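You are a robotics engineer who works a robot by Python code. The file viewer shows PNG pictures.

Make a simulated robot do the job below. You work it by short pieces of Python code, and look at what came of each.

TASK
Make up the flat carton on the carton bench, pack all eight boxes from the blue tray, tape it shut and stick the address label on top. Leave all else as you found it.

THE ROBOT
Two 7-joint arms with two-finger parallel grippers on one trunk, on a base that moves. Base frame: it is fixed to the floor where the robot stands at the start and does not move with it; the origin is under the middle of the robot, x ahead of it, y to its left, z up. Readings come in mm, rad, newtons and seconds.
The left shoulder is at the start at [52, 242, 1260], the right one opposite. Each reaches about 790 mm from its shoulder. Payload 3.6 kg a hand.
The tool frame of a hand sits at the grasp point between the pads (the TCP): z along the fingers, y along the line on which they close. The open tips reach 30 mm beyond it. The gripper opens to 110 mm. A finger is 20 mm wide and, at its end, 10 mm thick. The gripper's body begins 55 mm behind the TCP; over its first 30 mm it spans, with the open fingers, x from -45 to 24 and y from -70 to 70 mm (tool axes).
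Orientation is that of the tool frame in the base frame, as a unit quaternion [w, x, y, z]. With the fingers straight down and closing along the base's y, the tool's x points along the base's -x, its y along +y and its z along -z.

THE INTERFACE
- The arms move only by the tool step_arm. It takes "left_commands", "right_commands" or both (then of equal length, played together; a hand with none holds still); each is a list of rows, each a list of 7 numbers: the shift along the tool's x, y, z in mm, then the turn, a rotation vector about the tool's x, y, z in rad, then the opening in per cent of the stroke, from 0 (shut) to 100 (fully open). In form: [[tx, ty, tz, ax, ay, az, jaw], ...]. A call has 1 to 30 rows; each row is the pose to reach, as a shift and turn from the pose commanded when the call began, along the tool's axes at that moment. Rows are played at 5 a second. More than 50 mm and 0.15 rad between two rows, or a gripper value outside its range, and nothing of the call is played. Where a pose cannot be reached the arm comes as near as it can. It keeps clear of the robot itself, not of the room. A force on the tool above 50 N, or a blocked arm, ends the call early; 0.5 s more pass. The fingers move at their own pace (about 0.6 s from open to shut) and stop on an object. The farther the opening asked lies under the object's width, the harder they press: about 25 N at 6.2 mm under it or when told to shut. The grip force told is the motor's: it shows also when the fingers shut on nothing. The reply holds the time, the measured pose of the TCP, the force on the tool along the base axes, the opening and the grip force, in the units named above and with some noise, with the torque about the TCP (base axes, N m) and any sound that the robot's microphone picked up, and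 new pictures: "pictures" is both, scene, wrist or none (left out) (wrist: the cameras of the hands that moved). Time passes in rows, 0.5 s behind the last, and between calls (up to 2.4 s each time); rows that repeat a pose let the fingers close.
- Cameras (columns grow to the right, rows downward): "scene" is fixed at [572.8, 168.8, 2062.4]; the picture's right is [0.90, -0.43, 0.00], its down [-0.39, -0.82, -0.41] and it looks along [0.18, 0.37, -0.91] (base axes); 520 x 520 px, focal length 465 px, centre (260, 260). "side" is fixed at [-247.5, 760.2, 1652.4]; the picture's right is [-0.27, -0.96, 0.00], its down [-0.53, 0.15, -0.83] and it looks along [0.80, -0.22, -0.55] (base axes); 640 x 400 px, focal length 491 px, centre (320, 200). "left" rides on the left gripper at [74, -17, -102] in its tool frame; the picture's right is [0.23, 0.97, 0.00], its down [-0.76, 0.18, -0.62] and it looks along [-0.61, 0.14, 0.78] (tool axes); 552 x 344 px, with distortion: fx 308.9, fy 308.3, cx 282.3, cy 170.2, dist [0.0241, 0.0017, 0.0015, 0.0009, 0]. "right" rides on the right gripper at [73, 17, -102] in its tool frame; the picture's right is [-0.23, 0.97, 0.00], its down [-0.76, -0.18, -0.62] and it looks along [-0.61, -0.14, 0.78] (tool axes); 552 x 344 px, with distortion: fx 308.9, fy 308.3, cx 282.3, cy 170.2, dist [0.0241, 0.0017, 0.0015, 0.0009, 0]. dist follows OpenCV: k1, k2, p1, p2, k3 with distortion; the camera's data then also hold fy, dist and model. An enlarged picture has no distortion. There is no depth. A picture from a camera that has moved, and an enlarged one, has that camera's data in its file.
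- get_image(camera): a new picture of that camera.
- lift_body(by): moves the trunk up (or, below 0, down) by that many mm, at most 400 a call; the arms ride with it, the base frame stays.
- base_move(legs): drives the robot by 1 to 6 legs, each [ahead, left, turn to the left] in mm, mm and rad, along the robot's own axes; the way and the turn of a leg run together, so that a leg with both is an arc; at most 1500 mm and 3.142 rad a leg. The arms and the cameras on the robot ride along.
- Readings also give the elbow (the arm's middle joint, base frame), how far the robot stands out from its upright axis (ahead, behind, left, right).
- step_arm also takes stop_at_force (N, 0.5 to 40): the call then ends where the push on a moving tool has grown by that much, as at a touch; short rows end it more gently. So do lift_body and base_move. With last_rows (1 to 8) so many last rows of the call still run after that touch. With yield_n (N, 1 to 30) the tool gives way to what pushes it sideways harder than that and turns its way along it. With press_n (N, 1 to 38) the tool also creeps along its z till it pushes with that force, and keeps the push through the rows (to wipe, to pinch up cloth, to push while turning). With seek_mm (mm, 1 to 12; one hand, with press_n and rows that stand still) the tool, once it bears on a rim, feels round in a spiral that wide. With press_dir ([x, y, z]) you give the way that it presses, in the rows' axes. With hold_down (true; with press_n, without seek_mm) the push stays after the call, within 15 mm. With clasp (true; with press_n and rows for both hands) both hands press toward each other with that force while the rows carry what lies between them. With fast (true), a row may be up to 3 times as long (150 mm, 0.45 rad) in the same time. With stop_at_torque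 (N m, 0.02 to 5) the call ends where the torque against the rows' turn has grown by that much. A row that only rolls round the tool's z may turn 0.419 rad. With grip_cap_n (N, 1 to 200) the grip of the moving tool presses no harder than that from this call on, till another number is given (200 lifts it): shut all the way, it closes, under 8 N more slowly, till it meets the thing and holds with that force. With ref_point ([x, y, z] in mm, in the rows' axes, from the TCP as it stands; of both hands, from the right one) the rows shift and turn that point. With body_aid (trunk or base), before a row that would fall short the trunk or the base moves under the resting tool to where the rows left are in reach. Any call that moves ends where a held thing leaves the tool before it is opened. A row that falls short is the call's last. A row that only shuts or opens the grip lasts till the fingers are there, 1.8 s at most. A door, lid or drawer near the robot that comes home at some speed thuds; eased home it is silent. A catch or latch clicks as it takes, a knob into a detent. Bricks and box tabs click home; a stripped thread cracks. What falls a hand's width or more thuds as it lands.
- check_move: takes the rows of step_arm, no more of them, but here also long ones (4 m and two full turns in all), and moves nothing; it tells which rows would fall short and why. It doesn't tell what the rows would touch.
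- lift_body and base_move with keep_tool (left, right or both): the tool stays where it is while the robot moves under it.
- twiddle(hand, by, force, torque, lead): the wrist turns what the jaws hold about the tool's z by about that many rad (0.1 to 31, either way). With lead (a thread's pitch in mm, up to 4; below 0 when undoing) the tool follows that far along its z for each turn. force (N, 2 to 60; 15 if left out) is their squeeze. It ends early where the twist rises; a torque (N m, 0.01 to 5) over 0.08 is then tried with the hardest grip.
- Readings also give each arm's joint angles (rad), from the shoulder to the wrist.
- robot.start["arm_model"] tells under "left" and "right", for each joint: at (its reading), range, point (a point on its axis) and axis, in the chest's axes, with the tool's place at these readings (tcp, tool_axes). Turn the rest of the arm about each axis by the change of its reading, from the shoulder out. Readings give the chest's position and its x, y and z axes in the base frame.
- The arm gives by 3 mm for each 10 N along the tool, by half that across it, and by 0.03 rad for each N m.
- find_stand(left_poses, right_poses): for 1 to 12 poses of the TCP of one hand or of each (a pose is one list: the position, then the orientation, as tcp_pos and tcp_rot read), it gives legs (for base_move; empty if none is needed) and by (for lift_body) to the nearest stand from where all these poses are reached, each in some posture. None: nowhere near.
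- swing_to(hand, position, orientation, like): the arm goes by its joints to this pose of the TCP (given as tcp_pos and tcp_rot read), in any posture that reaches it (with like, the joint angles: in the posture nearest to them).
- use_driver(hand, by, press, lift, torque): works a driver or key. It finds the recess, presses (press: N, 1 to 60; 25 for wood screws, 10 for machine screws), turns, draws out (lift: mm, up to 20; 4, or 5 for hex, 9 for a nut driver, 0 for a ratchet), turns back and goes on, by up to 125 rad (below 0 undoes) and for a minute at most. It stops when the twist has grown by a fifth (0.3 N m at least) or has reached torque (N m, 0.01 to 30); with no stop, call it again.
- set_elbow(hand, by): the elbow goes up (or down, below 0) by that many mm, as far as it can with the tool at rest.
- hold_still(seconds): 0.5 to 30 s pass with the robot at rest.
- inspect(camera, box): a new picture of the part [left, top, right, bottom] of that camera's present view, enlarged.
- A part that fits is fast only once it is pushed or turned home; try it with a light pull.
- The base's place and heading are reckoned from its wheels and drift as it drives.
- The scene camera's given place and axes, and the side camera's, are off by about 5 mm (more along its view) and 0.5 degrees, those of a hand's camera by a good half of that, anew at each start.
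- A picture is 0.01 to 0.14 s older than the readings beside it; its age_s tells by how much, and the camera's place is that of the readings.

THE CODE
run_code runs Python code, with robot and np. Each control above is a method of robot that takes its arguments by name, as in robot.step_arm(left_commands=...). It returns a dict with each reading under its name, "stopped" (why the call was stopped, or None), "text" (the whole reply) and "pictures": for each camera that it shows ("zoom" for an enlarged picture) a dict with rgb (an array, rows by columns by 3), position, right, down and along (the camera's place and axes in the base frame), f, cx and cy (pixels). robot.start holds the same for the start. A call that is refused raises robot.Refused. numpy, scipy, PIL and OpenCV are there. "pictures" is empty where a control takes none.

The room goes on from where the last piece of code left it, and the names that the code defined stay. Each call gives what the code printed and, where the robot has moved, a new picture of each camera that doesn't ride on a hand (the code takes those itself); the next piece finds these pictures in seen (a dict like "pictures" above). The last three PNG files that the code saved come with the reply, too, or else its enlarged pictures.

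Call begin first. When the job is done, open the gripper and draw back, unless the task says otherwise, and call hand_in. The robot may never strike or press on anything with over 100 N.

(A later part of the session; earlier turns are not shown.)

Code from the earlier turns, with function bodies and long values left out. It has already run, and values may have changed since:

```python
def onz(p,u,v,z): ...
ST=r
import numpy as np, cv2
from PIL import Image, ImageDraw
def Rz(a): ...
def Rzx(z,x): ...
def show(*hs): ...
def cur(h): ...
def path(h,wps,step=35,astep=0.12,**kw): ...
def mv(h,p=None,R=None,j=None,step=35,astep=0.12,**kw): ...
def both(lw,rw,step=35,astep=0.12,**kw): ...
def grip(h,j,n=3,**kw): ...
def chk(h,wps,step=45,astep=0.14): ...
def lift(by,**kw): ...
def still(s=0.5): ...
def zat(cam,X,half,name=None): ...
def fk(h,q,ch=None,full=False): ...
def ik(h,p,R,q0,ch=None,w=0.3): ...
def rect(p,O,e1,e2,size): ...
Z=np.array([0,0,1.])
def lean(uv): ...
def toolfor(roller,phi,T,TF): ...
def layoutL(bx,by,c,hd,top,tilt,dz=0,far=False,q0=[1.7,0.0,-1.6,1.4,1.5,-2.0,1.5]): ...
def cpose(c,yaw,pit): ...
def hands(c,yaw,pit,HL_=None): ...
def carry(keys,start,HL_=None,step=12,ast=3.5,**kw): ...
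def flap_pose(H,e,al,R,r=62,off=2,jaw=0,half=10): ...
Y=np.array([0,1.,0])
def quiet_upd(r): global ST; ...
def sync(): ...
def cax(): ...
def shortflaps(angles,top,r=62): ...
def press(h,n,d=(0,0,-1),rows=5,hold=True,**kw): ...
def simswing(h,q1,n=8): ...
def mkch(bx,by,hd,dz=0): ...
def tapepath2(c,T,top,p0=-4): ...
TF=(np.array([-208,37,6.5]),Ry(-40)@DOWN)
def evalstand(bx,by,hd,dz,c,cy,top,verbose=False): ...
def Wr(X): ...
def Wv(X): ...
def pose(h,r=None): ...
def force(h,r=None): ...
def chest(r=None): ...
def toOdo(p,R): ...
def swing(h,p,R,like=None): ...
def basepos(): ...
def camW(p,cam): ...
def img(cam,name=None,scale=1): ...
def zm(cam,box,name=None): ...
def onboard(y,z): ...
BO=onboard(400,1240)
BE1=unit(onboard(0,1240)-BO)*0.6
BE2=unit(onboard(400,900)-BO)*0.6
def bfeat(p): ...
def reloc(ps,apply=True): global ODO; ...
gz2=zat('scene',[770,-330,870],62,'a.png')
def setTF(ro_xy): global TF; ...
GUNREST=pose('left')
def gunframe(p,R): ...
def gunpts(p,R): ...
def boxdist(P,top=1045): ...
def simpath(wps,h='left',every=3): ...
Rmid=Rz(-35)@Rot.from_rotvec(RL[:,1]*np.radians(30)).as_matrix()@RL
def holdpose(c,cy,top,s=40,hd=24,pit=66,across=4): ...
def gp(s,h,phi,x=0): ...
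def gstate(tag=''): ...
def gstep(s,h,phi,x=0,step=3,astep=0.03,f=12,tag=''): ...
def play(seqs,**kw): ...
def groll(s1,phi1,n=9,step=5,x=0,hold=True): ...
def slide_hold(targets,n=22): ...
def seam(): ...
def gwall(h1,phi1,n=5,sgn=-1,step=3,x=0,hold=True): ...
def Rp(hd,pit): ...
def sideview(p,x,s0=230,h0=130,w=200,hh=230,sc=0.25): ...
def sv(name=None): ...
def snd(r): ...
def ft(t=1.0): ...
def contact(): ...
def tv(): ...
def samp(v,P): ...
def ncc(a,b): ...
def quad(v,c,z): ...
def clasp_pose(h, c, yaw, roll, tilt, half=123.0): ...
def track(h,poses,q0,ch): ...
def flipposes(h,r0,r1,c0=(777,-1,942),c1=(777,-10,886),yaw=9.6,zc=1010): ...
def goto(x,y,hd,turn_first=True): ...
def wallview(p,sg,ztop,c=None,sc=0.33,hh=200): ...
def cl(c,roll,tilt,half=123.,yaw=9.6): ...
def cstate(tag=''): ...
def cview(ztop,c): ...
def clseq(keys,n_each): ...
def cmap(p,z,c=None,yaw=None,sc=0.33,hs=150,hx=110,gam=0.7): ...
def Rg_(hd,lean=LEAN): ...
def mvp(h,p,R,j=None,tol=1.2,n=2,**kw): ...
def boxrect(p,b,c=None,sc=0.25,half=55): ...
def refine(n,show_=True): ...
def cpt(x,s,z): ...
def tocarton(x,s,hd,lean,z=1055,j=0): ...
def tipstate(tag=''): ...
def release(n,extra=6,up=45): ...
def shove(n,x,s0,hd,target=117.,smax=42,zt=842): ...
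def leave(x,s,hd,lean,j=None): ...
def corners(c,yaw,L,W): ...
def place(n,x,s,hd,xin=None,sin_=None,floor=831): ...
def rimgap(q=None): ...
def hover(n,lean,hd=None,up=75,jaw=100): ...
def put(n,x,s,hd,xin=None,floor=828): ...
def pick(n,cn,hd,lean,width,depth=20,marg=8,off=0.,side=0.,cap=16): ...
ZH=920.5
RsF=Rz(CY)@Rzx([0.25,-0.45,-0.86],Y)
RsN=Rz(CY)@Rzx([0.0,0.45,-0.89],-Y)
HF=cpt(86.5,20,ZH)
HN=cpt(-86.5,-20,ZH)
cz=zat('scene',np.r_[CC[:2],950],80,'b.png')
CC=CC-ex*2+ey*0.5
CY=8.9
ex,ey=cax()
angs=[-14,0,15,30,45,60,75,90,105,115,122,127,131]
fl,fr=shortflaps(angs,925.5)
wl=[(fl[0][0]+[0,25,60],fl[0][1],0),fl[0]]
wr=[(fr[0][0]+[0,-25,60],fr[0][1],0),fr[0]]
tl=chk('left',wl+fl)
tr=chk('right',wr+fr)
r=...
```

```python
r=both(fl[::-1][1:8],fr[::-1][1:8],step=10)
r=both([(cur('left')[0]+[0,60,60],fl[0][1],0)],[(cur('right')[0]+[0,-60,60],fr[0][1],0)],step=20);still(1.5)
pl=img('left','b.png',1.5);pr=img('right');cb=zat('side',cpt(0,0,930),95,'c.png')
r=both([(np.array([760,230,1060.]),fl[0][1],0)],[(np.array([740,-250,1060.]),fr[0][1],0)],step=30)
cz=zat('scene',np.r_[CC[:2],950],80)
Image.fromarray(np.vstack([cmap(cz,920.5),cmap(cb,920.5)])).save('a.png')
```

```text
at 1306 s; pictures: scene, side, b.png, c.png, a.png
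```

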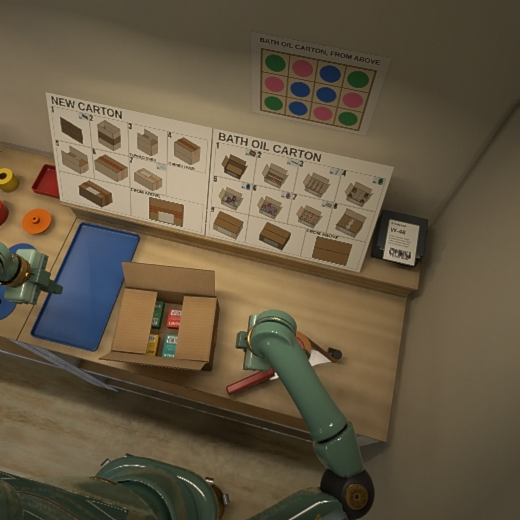

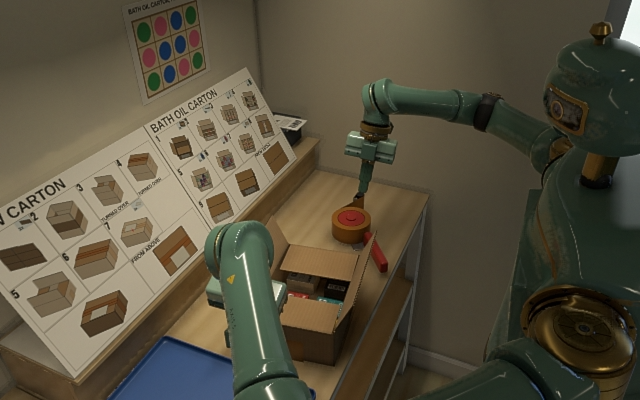

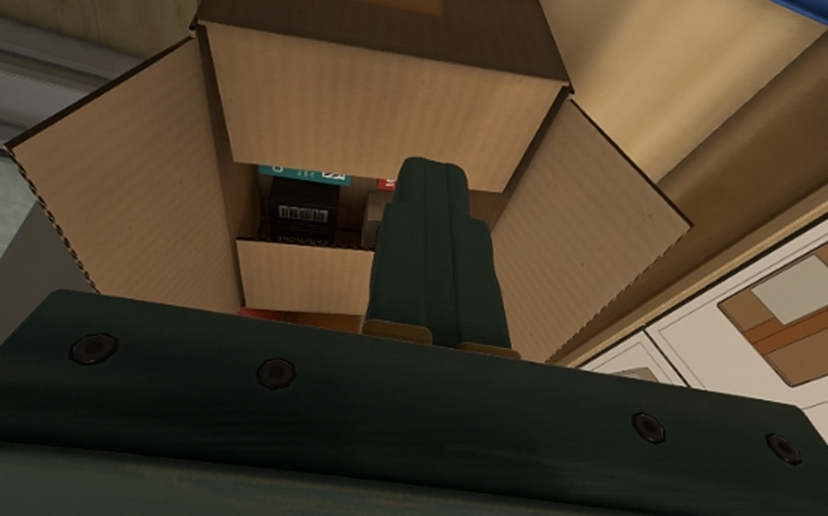

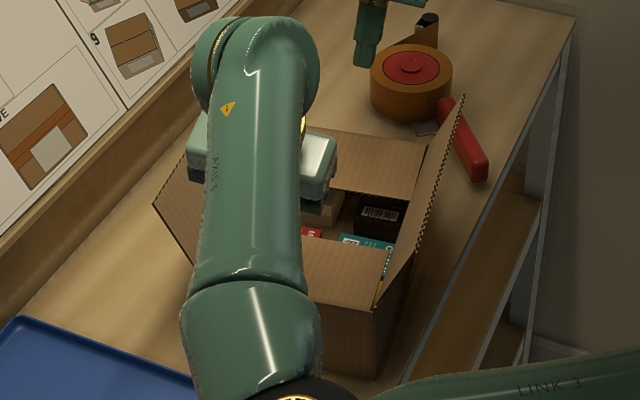

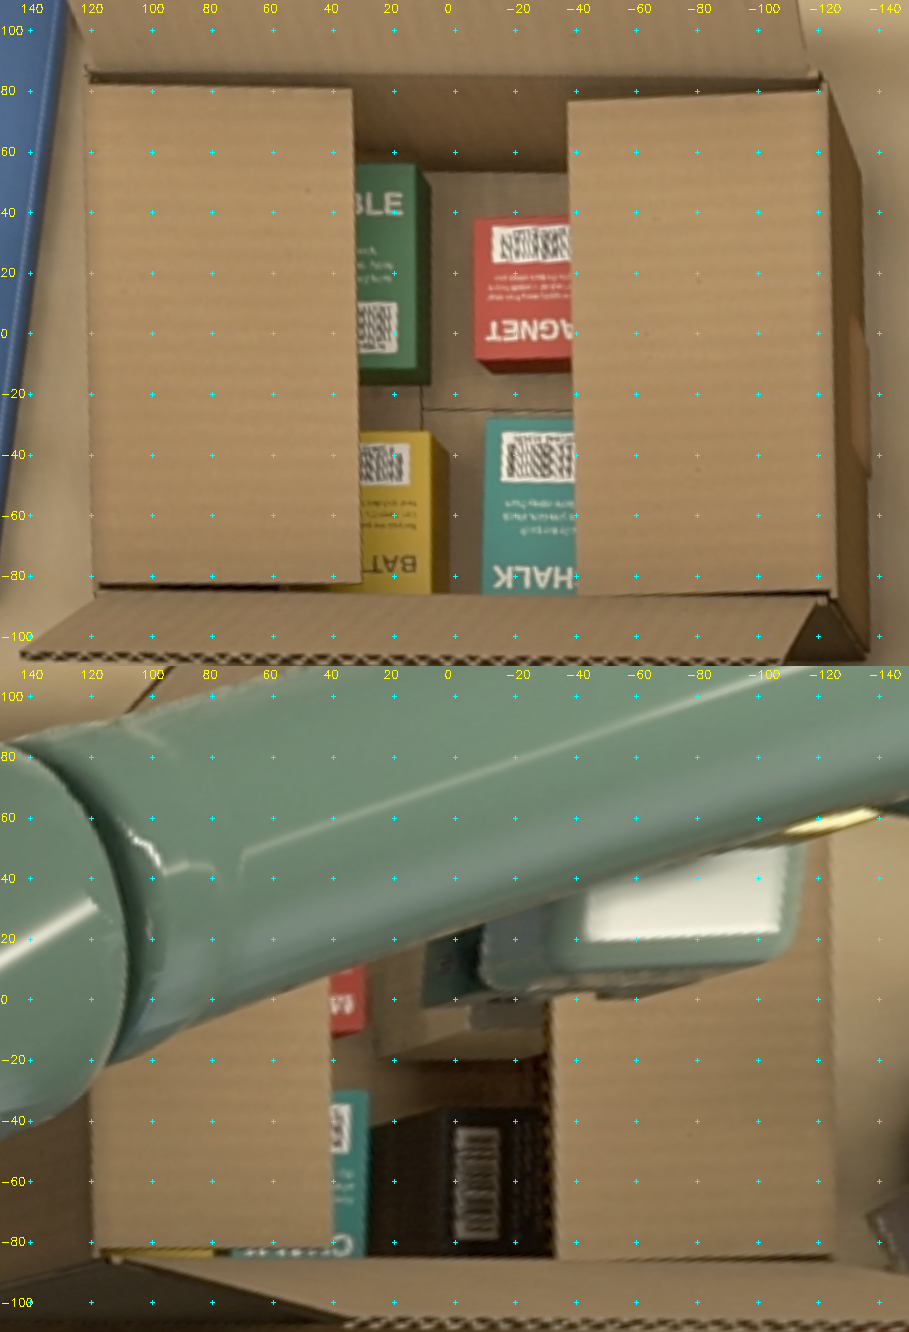

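```python
CC=CC-ey*2
HF=cpt(86.5,20,ZH);HN=cpt(-86.5,-20,ZH)
RsF=Rz(CY)@Rzx([0.15,-0.45,-0.88],Y);RsN=Rz(CY)@Rzx([0.05,0.45,-0.89],-Y)
angs=[0,12,25,38,50,62,72,80,85]
fl=[flap_pose(HF,-ex,a,RsF,r=67) for a in angs];fr=[flap_pose(HN,ex,a,RsN,r=67) for a in angs]
sl=(fl[0][0]+ex*50,RsF,0);sr=(fr[0][0]-ex*50,RsN,0)
wl=[(sl[0]+[0,30,65],RsF,0),sl];wr=[(sr[0]+[0,-30,65],RsN,0),sr]
tl=chk('left',wl+fl);tr=chk('right',wr+fr);print(tl,tr)
if 'short' not in tl+tr:
    both(wl[:1],wr[:1]);sync();r=both(wl[1:],wr[1:],step=12,stop_at_force=4)
    if not r['stopped']:
        mid=[((sl[0]+fl[0][0])/2,RsF,0)],[((sr[0]+fr[0][0])/2,RsN,0)]
        for a,l,r_ in zip([-12]+angs,mid[0]+fl,mid[1]+fr):
            r=both([l],[r_],step=4,stop_at_force=10);print(a,(force('left')@Rz(CY)).round(1),(force('right')@Rz(CY)).round(1))
            if r['stopped'] or max(np.linalg.norm(force('left')),np.linalg.norm(force('right')))>16: break
        still(1);show()
img('left','b.png',1.5);img('right','c.png',1.5);
```

```text
every row is in reach every row is in reach
-12 [1.1 0.9 2.6] [-0.1  0.2  0.3]
0 [1.8 0.4 2.8] [-4.1 -0.9  0.6]
12 [ 4.3  1.2 -3. ] [-3.2 -0.8 -1.1]
25 [ 7.2  2.3 -2.5] [-6.  -1.9 -2. ]
38 [ 7.1  2.3 -0.7] [-7.7 -2.7 -1.4]
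50 [7.1 1.  0.4] [-6.8 -2.  -0.7]
62 [5.8 0.5 1.9] [-6.1 -0.1  1.3]
72 [6.3 0.4 2.5] [-4.3  0.7  3.7]
80 [3.5 0.6 3.1] [-3.6  1.6  3.9]
85 [4.3 1.1 3. ] [-2.4 -0.7  3.9]
L p [784.5  23.  963.9] z [0.225, -0.426, -0.876] x [-0.063, 0.891, -0.449] F [3.3 1.1 3.1] T [-0.02 -0.11  0.01] gap 0.1 g 19.8 elb [ 597.  353. 1111.] q [ 1.4   0.46 -1.36  1.65  1.66 -1.38  0.09]
R p [757.4 -46.1 962.1] z [-0.025, 0.456, -0.889] x [0.16, -0.876, -0.454] F [-3.2 -1.7  3.9] T [0.   0.09 0.01] gap 0.1 g 19.6 elb [ 584. -363. 1094.] q [ 1.33  0.49 -1.23  1.59  1.98 -1.59 -0.25]
at 1327 s; pictures: scene, side, b.png, c.png
```

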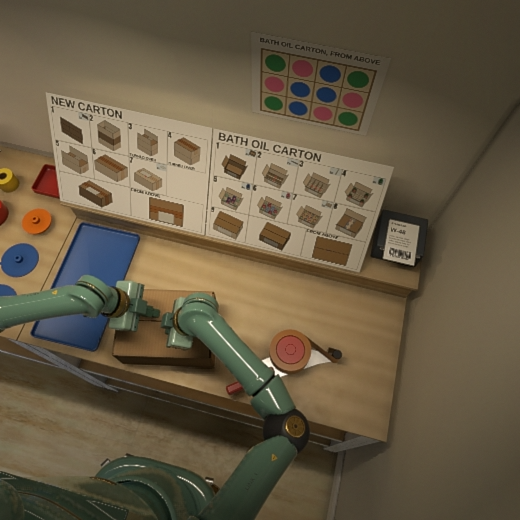

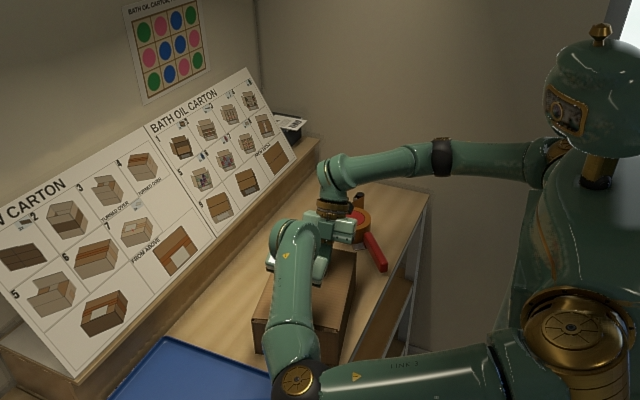

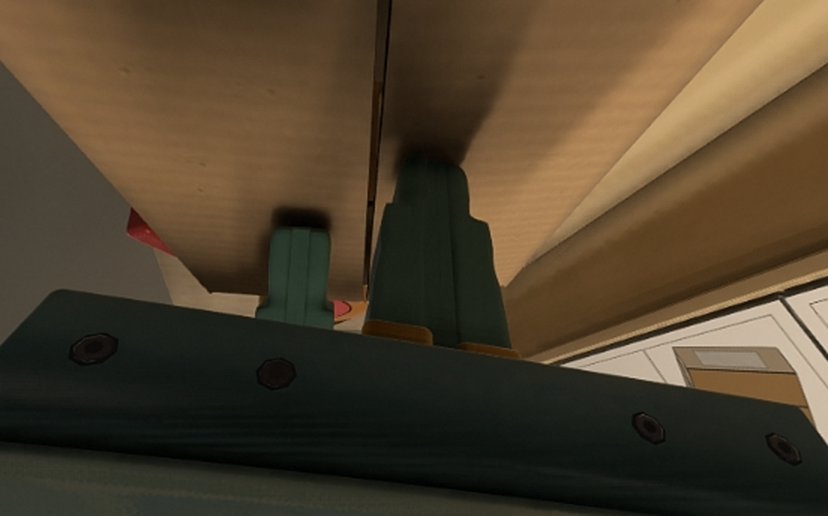

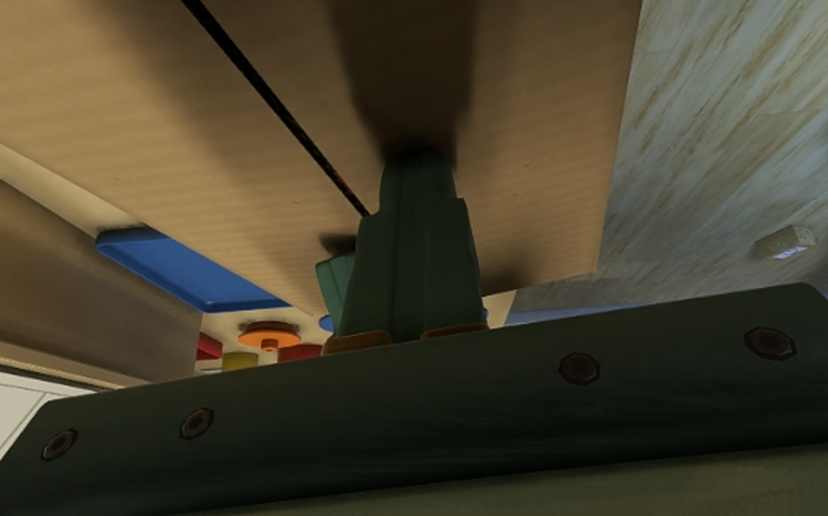

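```python
for k in range(8):
    wl=[(cur('left')[0]-Z*2.5*(force('left')[2]<13),RsF,0)];wr=[(cur('right')[0]-Z*2.5*(force('right')[2]<13),RsN,0)]
    r=both(wl,wr,step=2.5,stop_at_force=10);still(0.5)
    zz=[(pose(h)[0]+pose(h)[1][:,2]*30)[2].round(1) for h in('left','right')]
    print(zz,(force('left')@Rz(CY)).round(1),(force('right')@Rz(CY)).round(1))
    if min(force('left')[2],force('right')[2])>13: break
still(4)
pl=img('left','b.png',1.5);pr=img('right','c.png',1.5)
Image.fromarray(np.vstack([cmap(pl,924),cmap(pr,924)])).save('a.png')
```

```text
[np.float64(935.5), np.float64(932.1)] [2.5 0.6 3. ] [-1.6 -0.9  3.8]
[np.float64(933.0), np.float64(929.8)] [0.1 1.  3.2] [-2.3 -0.3  4. ]
[np.float64(930.7), np.float64(928.6)] [1.7 0.6 2.7] [-2.4  0.7  7.9]
[np.float64(928.2), np.float64(928.6)] [2.  1.3 5.7] [-2.  -2.1 11.6]
  !! right off by 8.1 mm 0.008 rad
[np.float64(928.1), np.float64(928.4)] [ 2.2 -0.2  8. ] [-0.8 -0.8 17.6]
  !! left off by 7.9 mm 0.015 rad
  !! right off by 8.0 mm 0.008 rad
[np.float64(927.9), np.float64(928.4)] [ 2.   0.7 14.3] [ 0.  -1.  16.6]
at 1337 s; pictures: scene, side, b.png, c.png, a.png
```

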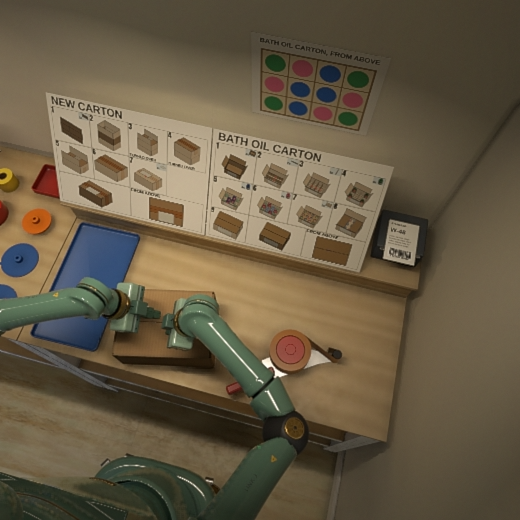

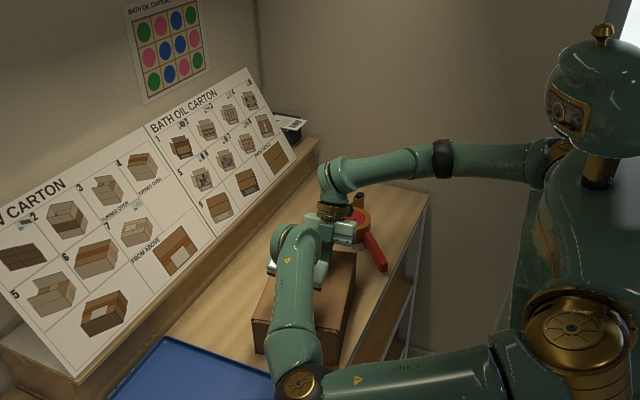

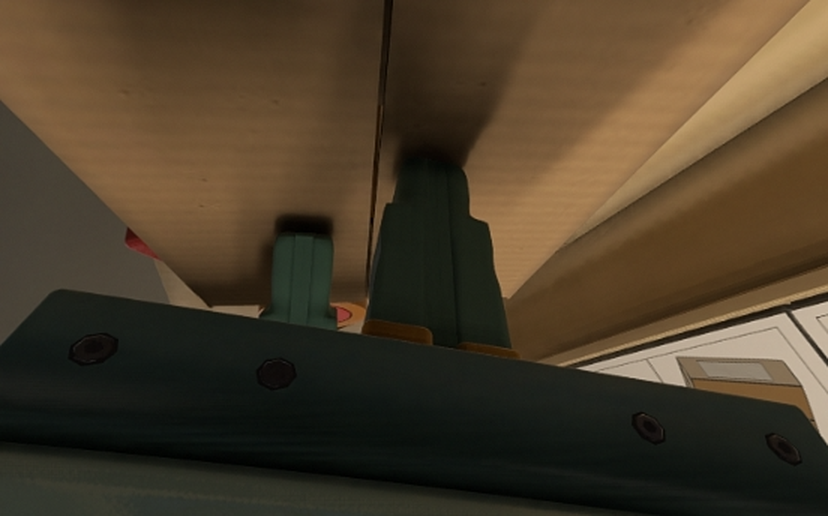

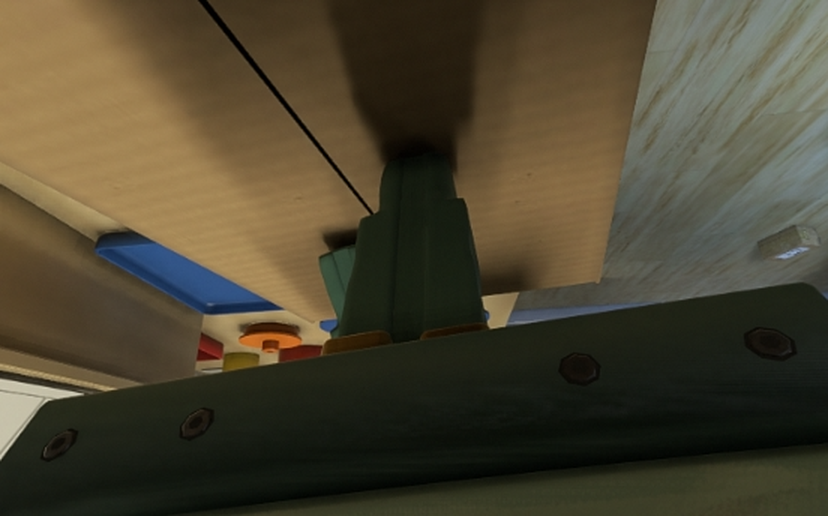

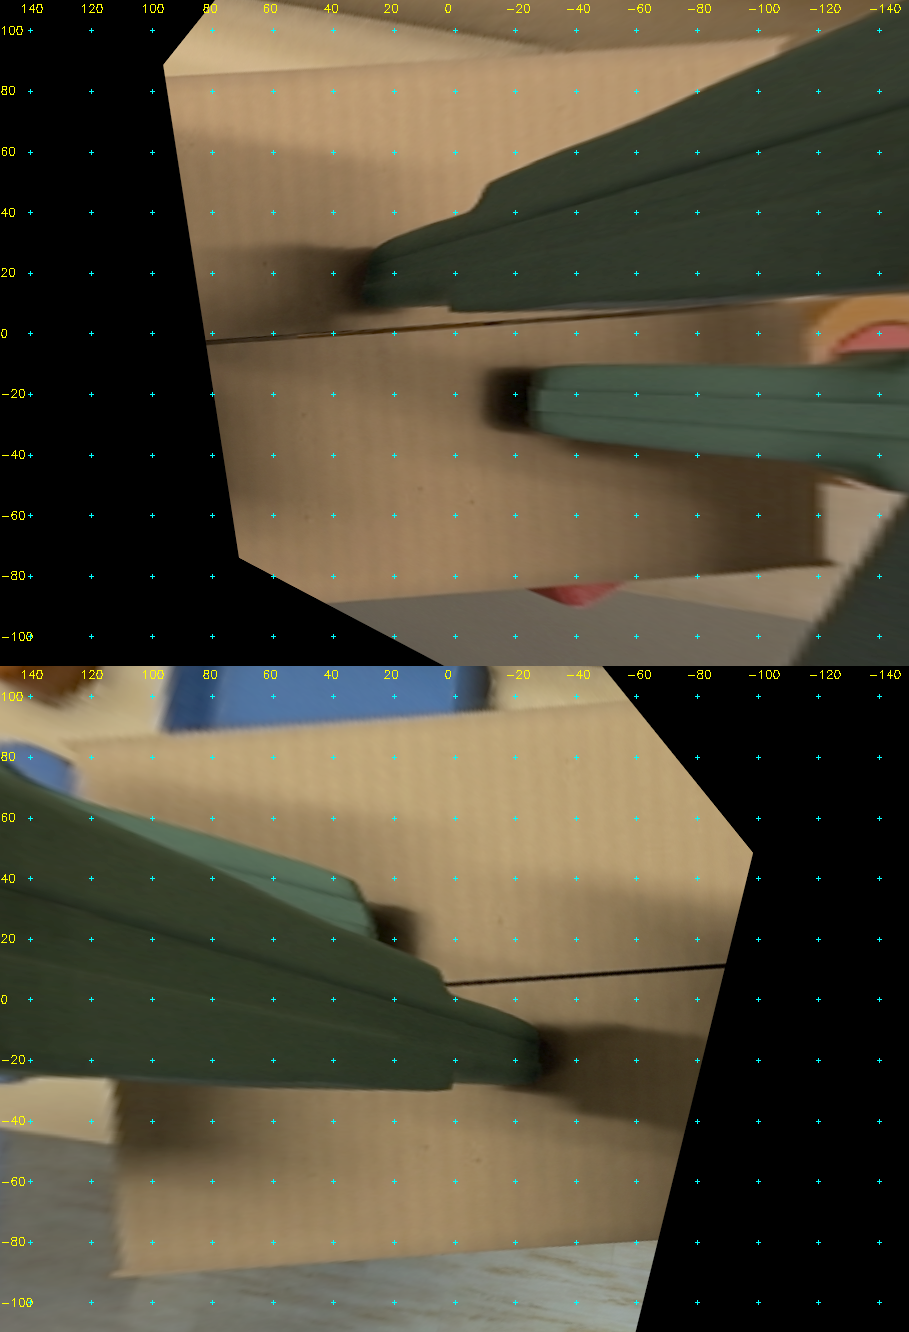

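```python
Cn=CC+ex*3.5;pl0,Rl0=cur('left');pr0,Rr0=cur('right')
tgt=np.array([775.,14,0])
seqL=[];seqR=[]
for f in np.linspace(0,1,13):
    Rr_=Rz(-3.6*f);c=Cn*(1-f)+tgt*f+ey*(2 if f>0 else 0)
    seqL.append((c+Rr_@(pl0-Cn)+Z*1.5,Rr_@Rl0,0));seqR.append((c+Rr_@(pr0-Cn)+Z*2.5,Rr_@Rr0,0))
r=play({'left':seqL,'right':seqR});still(0.5);print((force('left')@Rz(CY)).round(1),(force('right')@Rz(CY)).round(1))
CC=tgt.copy();CY=9.5;ex,ey=cax()
pl=img('left');pr=img('right')
Image.fromarray(np.vstack([cmap(pl,924),cmap(pr,924)])).save('a.png')
```

```text
!! left off by 8.9 mm 0.015 rad
[-3.9 -2.  11.2] [ 1.6 -7.1 10.5]
at 1340 s; pictures: scene, side, a.png
```

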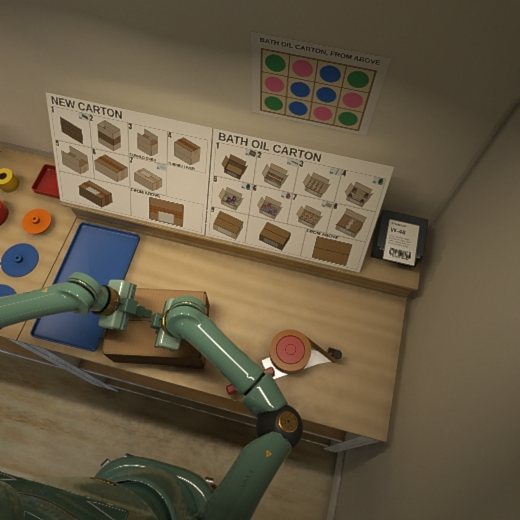

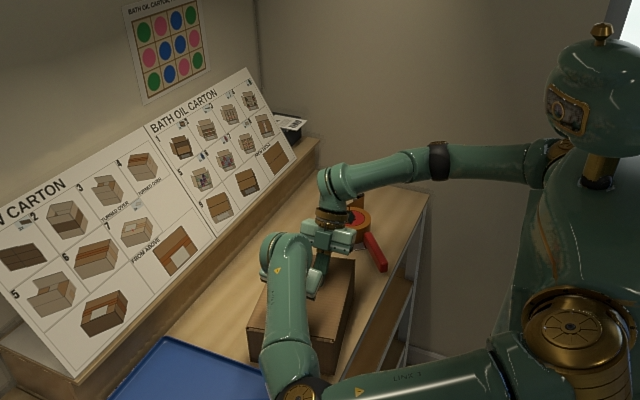

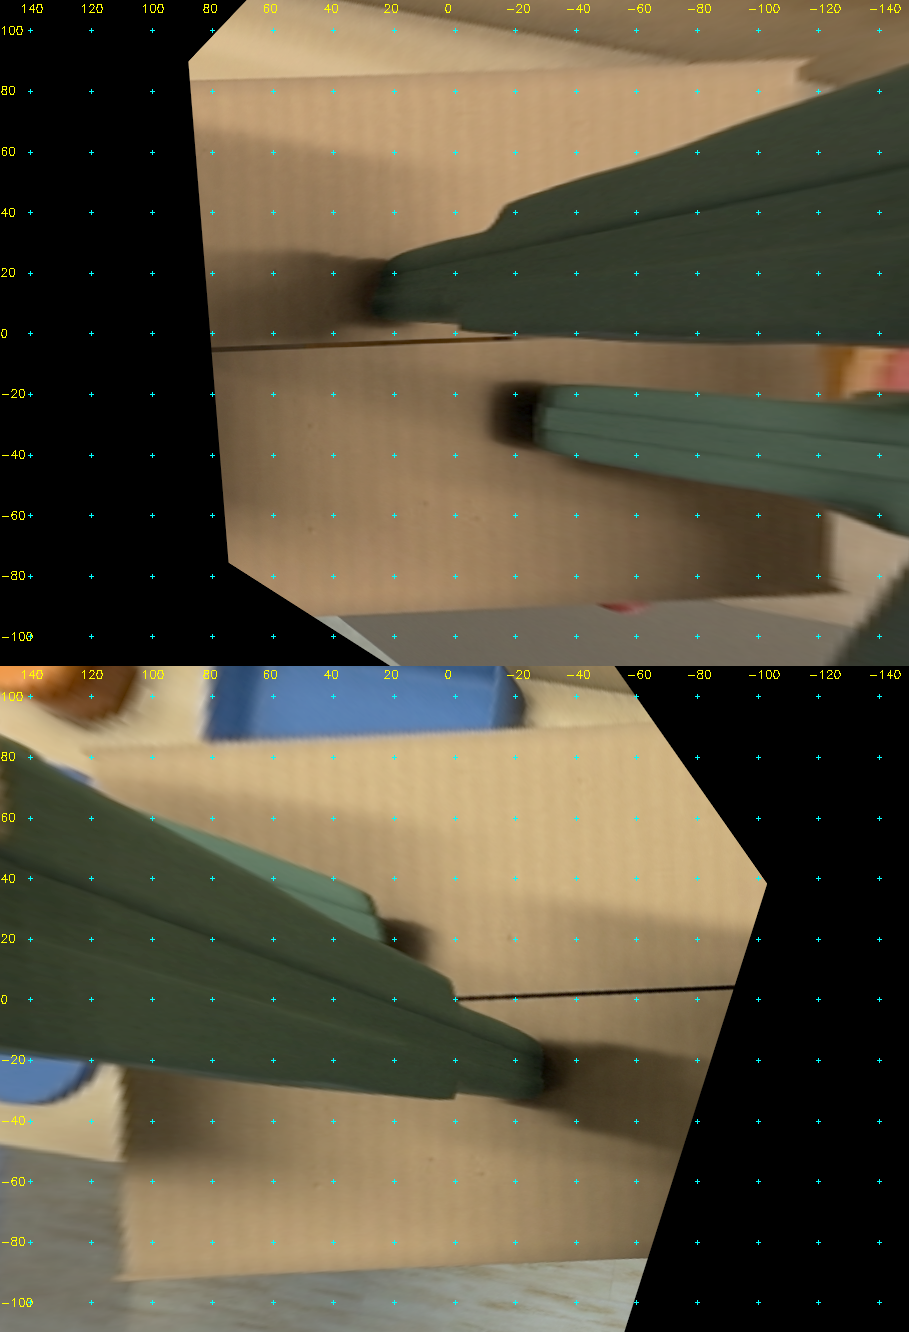

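```python
both([(cur('left')[0]-ey*2+Z*3,Rl0,0)],[(cur('right')[0]-ey*4+Z*3,Rr0,0)],step=2)
both([(cur('left')[0]+Z*25+ex*3,None),(cur('left')[0]+Z*60+ex*12,None)],[(cur('right')[0]+Z*25-ex*3,None),(cur('right')[0]+Z*60-ex*12,None)],step=6)
both([(np.array([740,150,1080.]),RsF,0),(np.array([680,230,1080.]),Rp(-30,20),0)],[(np.array([730,-150,1080.]),RsN,0),(np.array([660,-200,1060.]),Rp(15,45),70)],step=30)
cz=zat('scene',np.r_[CC[:2],930],75,'b.png')
goto(203,-2,-13);lift(-40);show();print(chest()[0].round(),ST['stands out'])
Image.fromarray(cmap(cz,923)).save('a.png');img('right','c.png',1.5);
```

```text
>> right hand out of reach, approached as far as the arm can: row 16 (row 16: joint 4 at its end (1 is at the shoulder); short by 4.0 mm and 0.052 rad)
  !! right off by 16.7 mm 0.271 rad
(array([200.1,  -3. ]), np.float64(-12.72)) None
  >> the right hand was carried 10.0 mm aside
L p [ 672.8  124.  1041.2] z [0.251, -0.24, -0.938] x [-0.683, 0.643, -0.347] F [-1.1 -0.2  0.9] T [-0.03 -0.01 -0.03] gap 0.1 g 19.6 elb [ 553.  440. 1159.] q [ 1.71  1.13 -1.28  2.3   2.08 -1.79  1.2 ]
R p [ 581.6 -285.6 1011. ] z [0.629, 0.179, -0.757] x [-0.718, -0.24, -0.654] F [-0.8 -0.2  0.2] T [ 0.01 -0.02  0.03] gap 76.8 g 0.0 elb [ 296. -553. 1097.] q [ 1.25  1.14 -1.02  2.51  1.46 -1.54  1.24]
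[ 263.  -16. 1158.] [482.0, 313.0, 579.0, 582.0]
at 1351 s; pictures: scene, side, b.png, a.png, c.png
```

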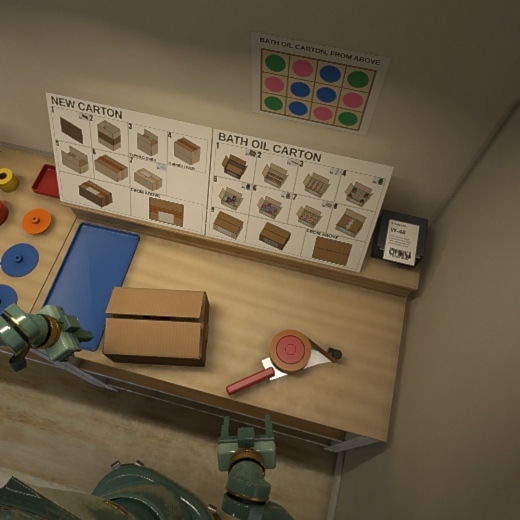

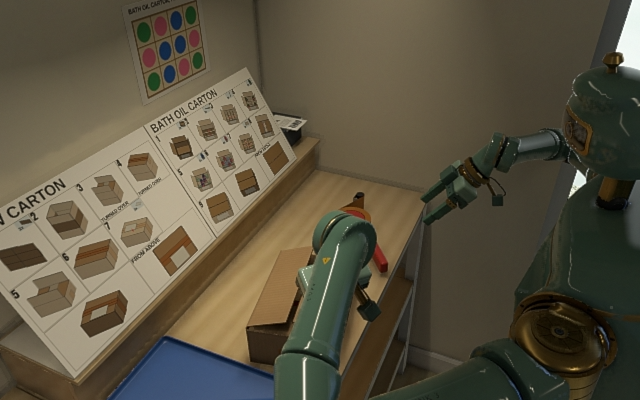

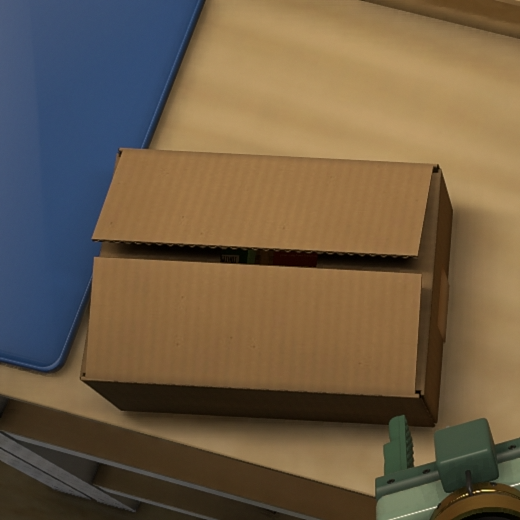

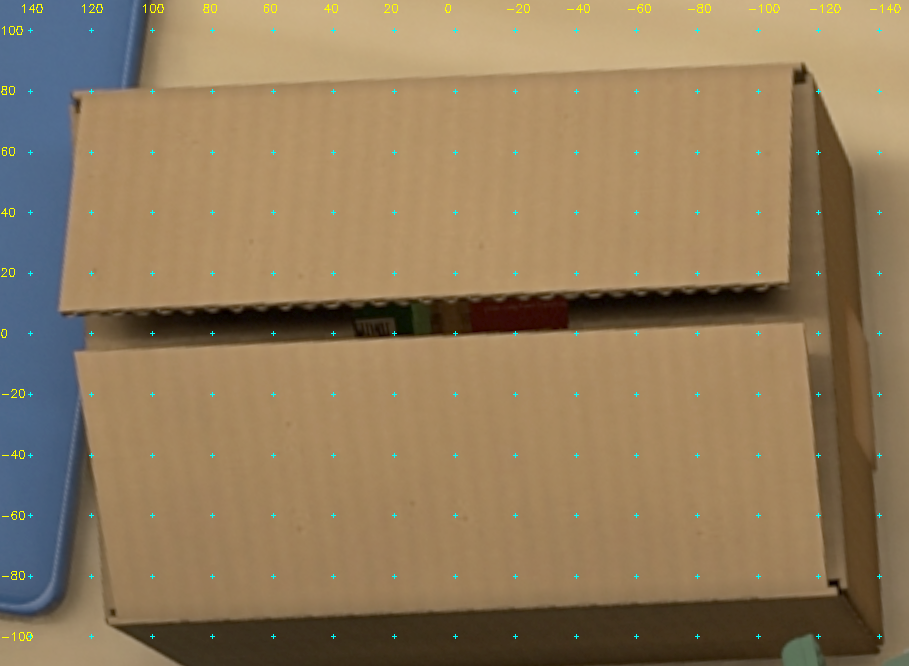

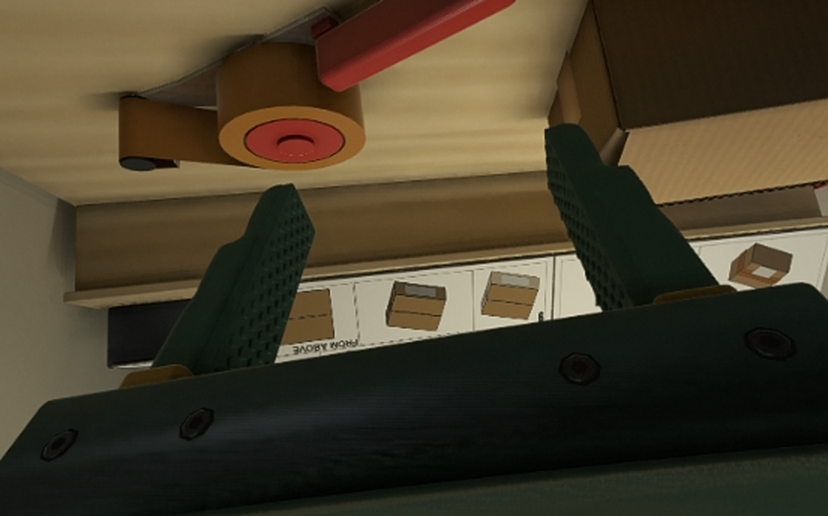

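```python
CC=CC-ex*3.6-ey*0.4;CY=11.7;ex,ey=cax();TOP=924.
goto(172,14,-13)
w=[(np.array([560,-300,930.]),Rp(5,45),80),(np.array([510,-370,790.]),Rp(0,45),80)]
print(chk('right',w))
mv('left',np.array([700,120,1060.]),Rp(-10,50),100);still(0.5)
img('left','a.png',1.5);show()
```

```text
(array([169.9,  12.1]), np.float64(-13.06)) None
every row is in reach
L p [ 700.6  119.4 1058.9] z [0.756, -0.136, -0.64] x [-0.631, 0.108, -0.769] F [-0.4 -0.3  0.7] T [0.03 0.05 0.02] gap 110.1 g 0.0 elb [ 548.  430. 1145.] q [ 1.66  1.02 -1.36  2.43  1.39 -1.91  2.03]
R p [ 551.9 -270.3 1012.1] z [0.625, 0.175, -0.761] x [-0.724, -0.235, -0.649] F [0.2 0.1 0.9] T [0.01 0.02 0.02] gap 76.8 g 0.1 elb [ 265. -534. 1096.] q [ 1.25  1.13 -1.02  2.51  1.47 -1.54  1.24]
at 1355 s; pictures: scene, side, a.png
```

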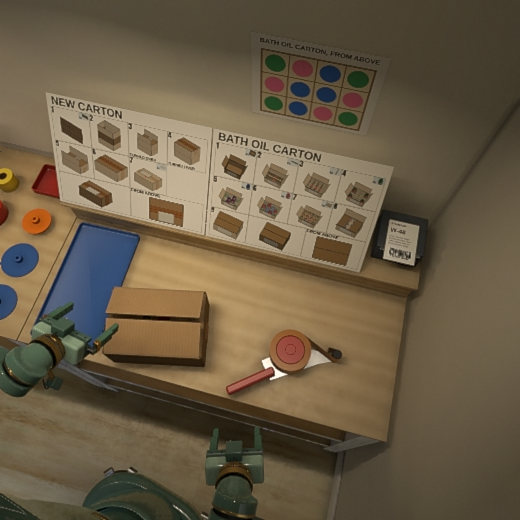

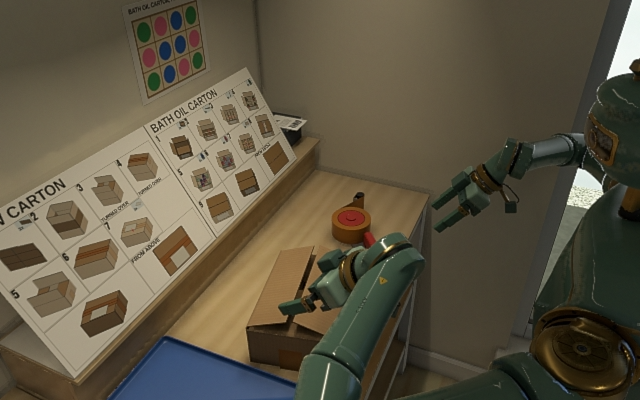

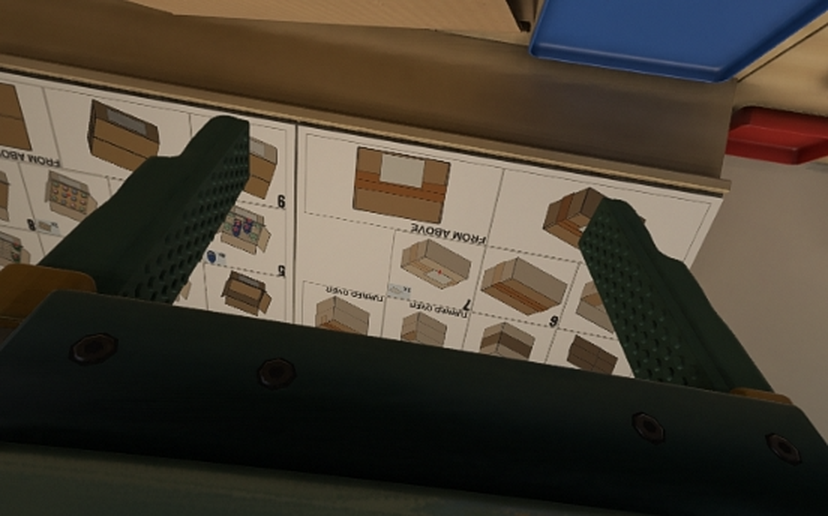

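```python
reloc([zm('left',[200,80,430,240]),zm('left',[0,50,200,200])])
zb_=zm('left',[215,85,335,175]);
im,m,H=rect(zb_,BO+BE1*300+BE2*380,BE1*0.4,BE2*0.4,(900,620));Image.fromarray(im).save('a.png')
r=path('right',w,step=30,stop_at_force=10);show('right')
RL=GUNREST[1];pg=GUNREST[0]
wl=[(np.array([660,0,1080.]),Rp(-35,35),60),(pg-RL[:,2]*120+Z*60,RL,60),(pg-RL[:,2]*90,RL,45)]
print(chk('left',wl+[(pg,RL,45)]))
q=np.array(ST['left_joint angles'])
for p_,R_,j in wl+[(pg,RL,45)]:
    q,e=ik('left',p_,R_,q);pts=fk('left',q,None,True)[2];print(round(e),q.round(2),pts[3].round(),pts[5].round())
gz=zat('scene',np.array([770,-330,870.]),62,'b.png')
```

```text
reloc n 1002 shift at bench [-0.48  2.82 -0.03] res 0.46
R p [ 510.  -368.9  789.2] z [0.702, -0.001, -0.712] x [-0.712, 0.001, -0.702] F [-0.3  0.4  0.2] T [ 0.01 -0.   -0.02] gap 87.7 g 0.0 elb [ 171. -534. 1056.] q [ 0.52  1.3  -1.15  2.22  0.24 -0.86  1.51]
every row is in reach
0 [ 1.76  0.67 -1.29  2.2   1.78 -1.86  1.71] [ 601.  342. 1167.] [ 571.   62. 1236.]
0 [ 1.59  0.1  -1.4   1.64  1.34 -1.51  1.33] [ 610.  167. 1112.] [ 591. -119. 1153.]
0 [ 1.45  0.06 -1.49  1.5   1.13 -1.32  1.24] [ 598.  155. 1067.] [ 603. -134. 1070.]
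0 [ 1.37 -0.14 -1.53  1.02  1.05 -1.02  0.97] [ 567.   98. 1045.] [ 639. -179. 1001.]
at 1365 s; pictures: scene, side, a.png, b.png
```

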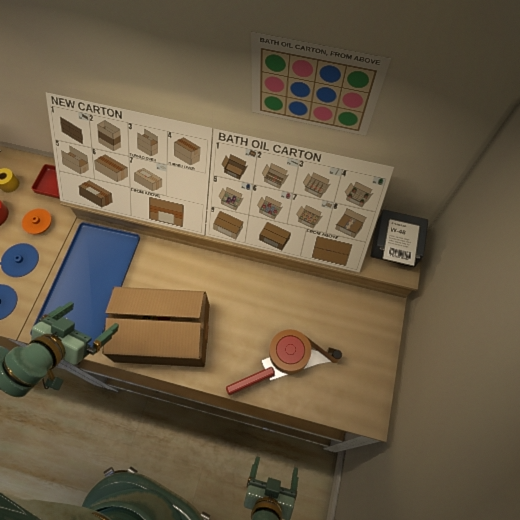

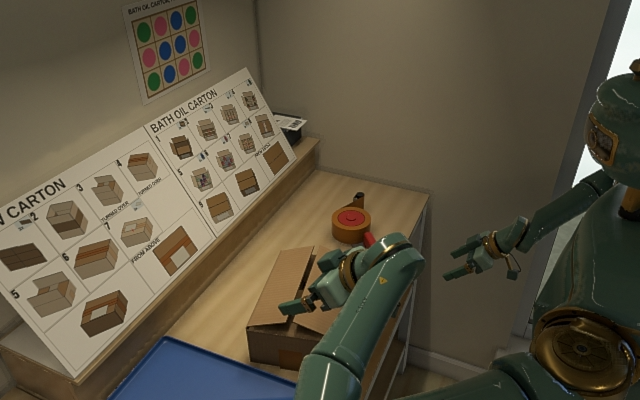

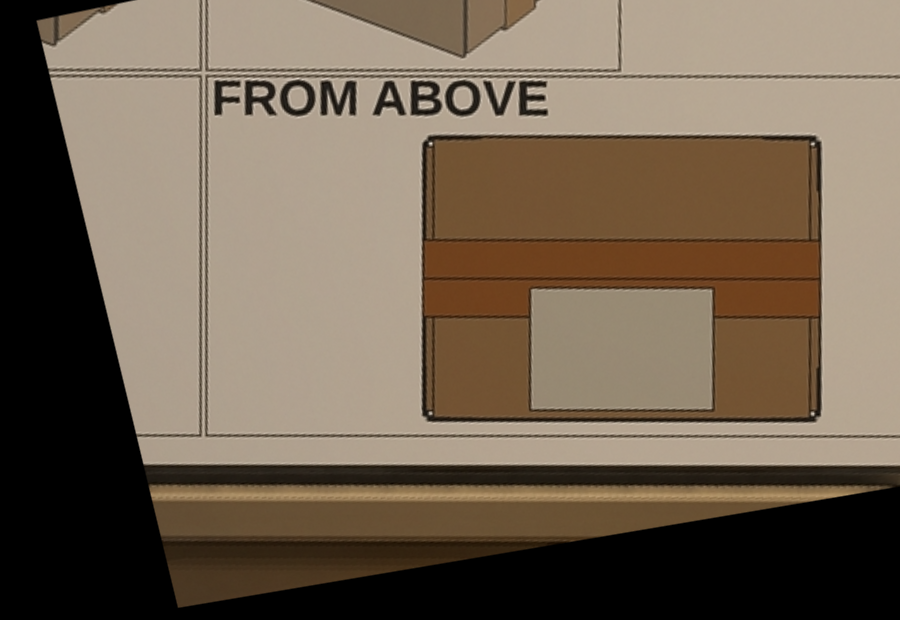

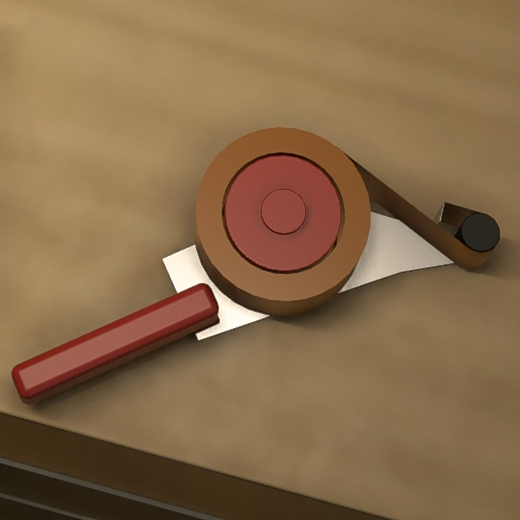

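```python
dg=onz(gz,480,231,875)-onz(gz2,482,231,875);print(dg)
pg=np.r_[GUNREST[0][:2]+dg[:2],854]
r=path('left',wl[:2],step=30);r=mvp('left',pg-RL[:,2]*60,RL,45,step=15)
r=mvp('left',pg,RL,45,step=6,stop_at_force=5,n=1);show('left')
if not r['stopped']:
    grip('left',0,6,grip_cap_n=200);still(0.5);show('left')
img('left','b.png',1.5);gz3=zat('scene',[770,-330,870],62,'a.png')
```

```text
[-0.31  1.18  0.  ]
L p [ 714.6 -271.4  854.4] z [0.397, -0.504, -0.767] x [-0.482, 0.597, -0.641] F [ 0.3 -0.  -0.5] T [ 0.01 -0.03 -0.02] gap 49.3 g 0.1 elb [ 565.   92. 1034.] q [ 1.33 -0.14 -1.46  1.03  1.02 -1.06  0.93]
L p [ 714.2 -272.6  855.8] z [0.396, -0.502, -0.769] x [-0.479, 0.601, -0.64] F [ 0.6 -0.4  1.6] T [ 0.21  0.02 -0.02] gap 22.1 g 25.4 elb [ 561.   98. 1036.] q [ 1.33 -0.14 -1.46  1.04  1.02 -1.06  0.94]
at 1376 s; pictures: scene, side, b.png, a.png
```

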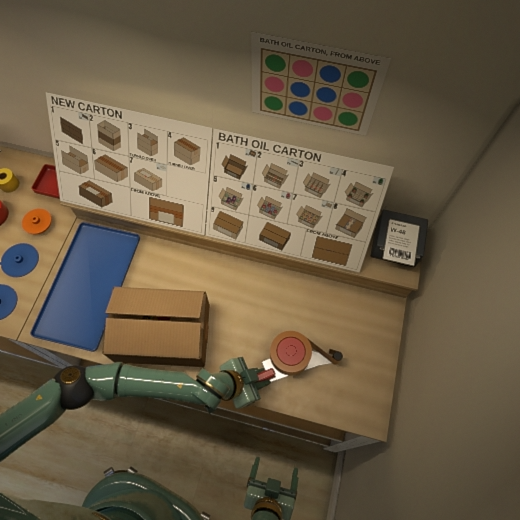

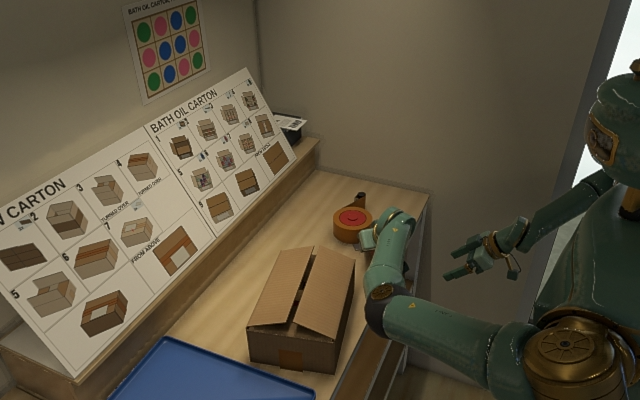

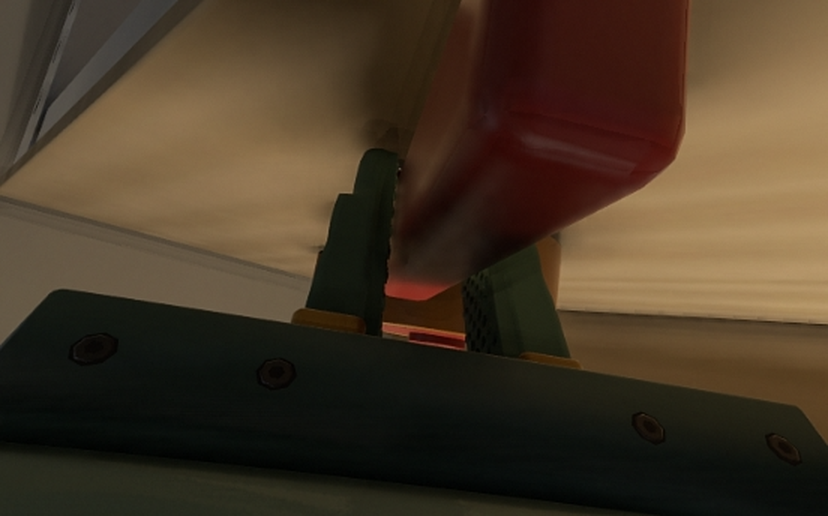

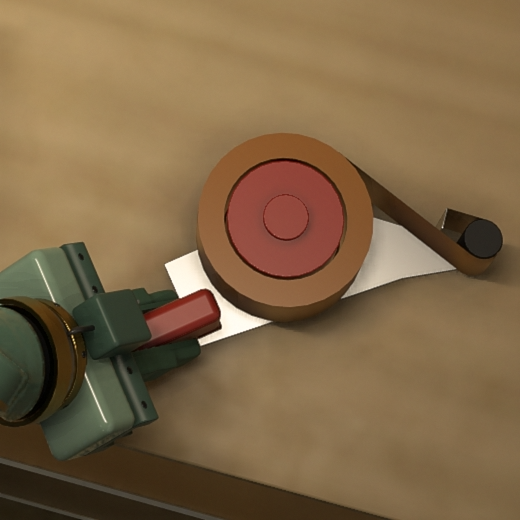

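```python
TF_old=TF
G,o=setTF(onz(gz3,483,238,875))
TF=(np.array([TF[0][0],31.5,TF[0][2]]),TF[1]);print(TF)
GUNREST2=pose('left')
def boxdist(P,top=960):
    q=(P-CC)@Rz(CY);d=np.c_[np.abs(q[:,0])-88,np.abs(q[:,1])-123,P[:,2]-top];return np.min(np.linalg.norm(np.maximum(d,0),axis=1))
hov=toolfor(CC-ey*160+Z*995,5,ey,TF)
wps=[(GUNREST2[0]+Z*30,RL,0),(GUNREST2[0]+[-15,10,160],RL,0),(np.array([690,-165,1130.]),Rmid,0),(*hov,0)]
simpath(wps,every=4);t=chk('left',wps);print(t)
if 'short' not in t:
    sync();path('left',wps[:1],step=6);show('left')
    path('left',wps[1:],step=20,astep=0.07);still(0.5);show('left');gstate()
```

```text
[-208.43   33.68    7.3 ]
(array([-208.43,   31.5 ,    7.3 ]), array([[-0.77, -0.  ,  0.64],
       [-0.  ,  1.  , -0.  ],
       [-0.64, -0.  , -0.77]]))
0 0 [ 1.35 -0.13 -1.45  1.07  1.04 -1.1   0.96] box 96 zmin 835 ymin -466 xmax 854
4 0 [ 1.49 -0.08 -1.37  1.26  1.21 -1.34  1.08] box 96 zmin 928 ymin -460 xmax 845
8 0 [ 1.65 -0.03 -1.27  1.3   1.58 -1.6   0.95] box 113 zmin 980 ymin -446 xmax 828
12 0 [ 1.81 -0.03 -1.21  1.15  2.09 -1.98  0.69] box 123 zmin 984 ymin -402 xmax 796
16 0 [ 1.95 -0.13 -1.24  0.9   2.33 -2.32  0.46] box 133 zmin 980 ymin -353 xmax 787
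20 0 [ 2.   -0.25 -1.23  0.7   2.18 -2.43  0.09] box 117 zmin 964 ymin -309 xmax 806
24 0 [ 2.02 -0.3  -1.25  0.66  1.92 -2.38 -0.33] box 82 zmin 959 ymin -283 xmax 823
28 0 [ 2.01 -0.25 -1.3   0.78  1.68 -2.25 -0.72] box 48 zmin 967 ymin -267 xmax 840
every row is in reach
L p [ 714.6 -272.9  883.4] z [0.405, -0.497, -0.767] x [-0.486, 0.594, -0.641] F [-0.7 -0.2 -4. ] T [0.2  0.31 0.01] gap 22.1 g 25.2 elb [ 567.   98. 1044.] q [ 1.36 -0.12 -1.43  1.1   1.05 -1.15  0.98]
L p [ 799.3 -157.5 1203. ] z [0.763, 0.106, -0.637] x [0.611, 0.201, 0.766] F [ 0.2 -0.7 -4. ] T [ 0.1   0.08 -0.01] gap 22.1 g 25.3 elb [ 569.   80. 1235.] q [ 1.98 -0.18 -1.31  0.93  1.48 -2.14 -0.99]
 x -0.0 s -159.7 h 68.6 phi 5.1 tiltc -0.0| F x 0.1 s -0.8 z -0.1 | Tc -0.11 gap 22.1| RF [1.1 0.4 0.3]
at 1387 s; pictures: scene, side
```

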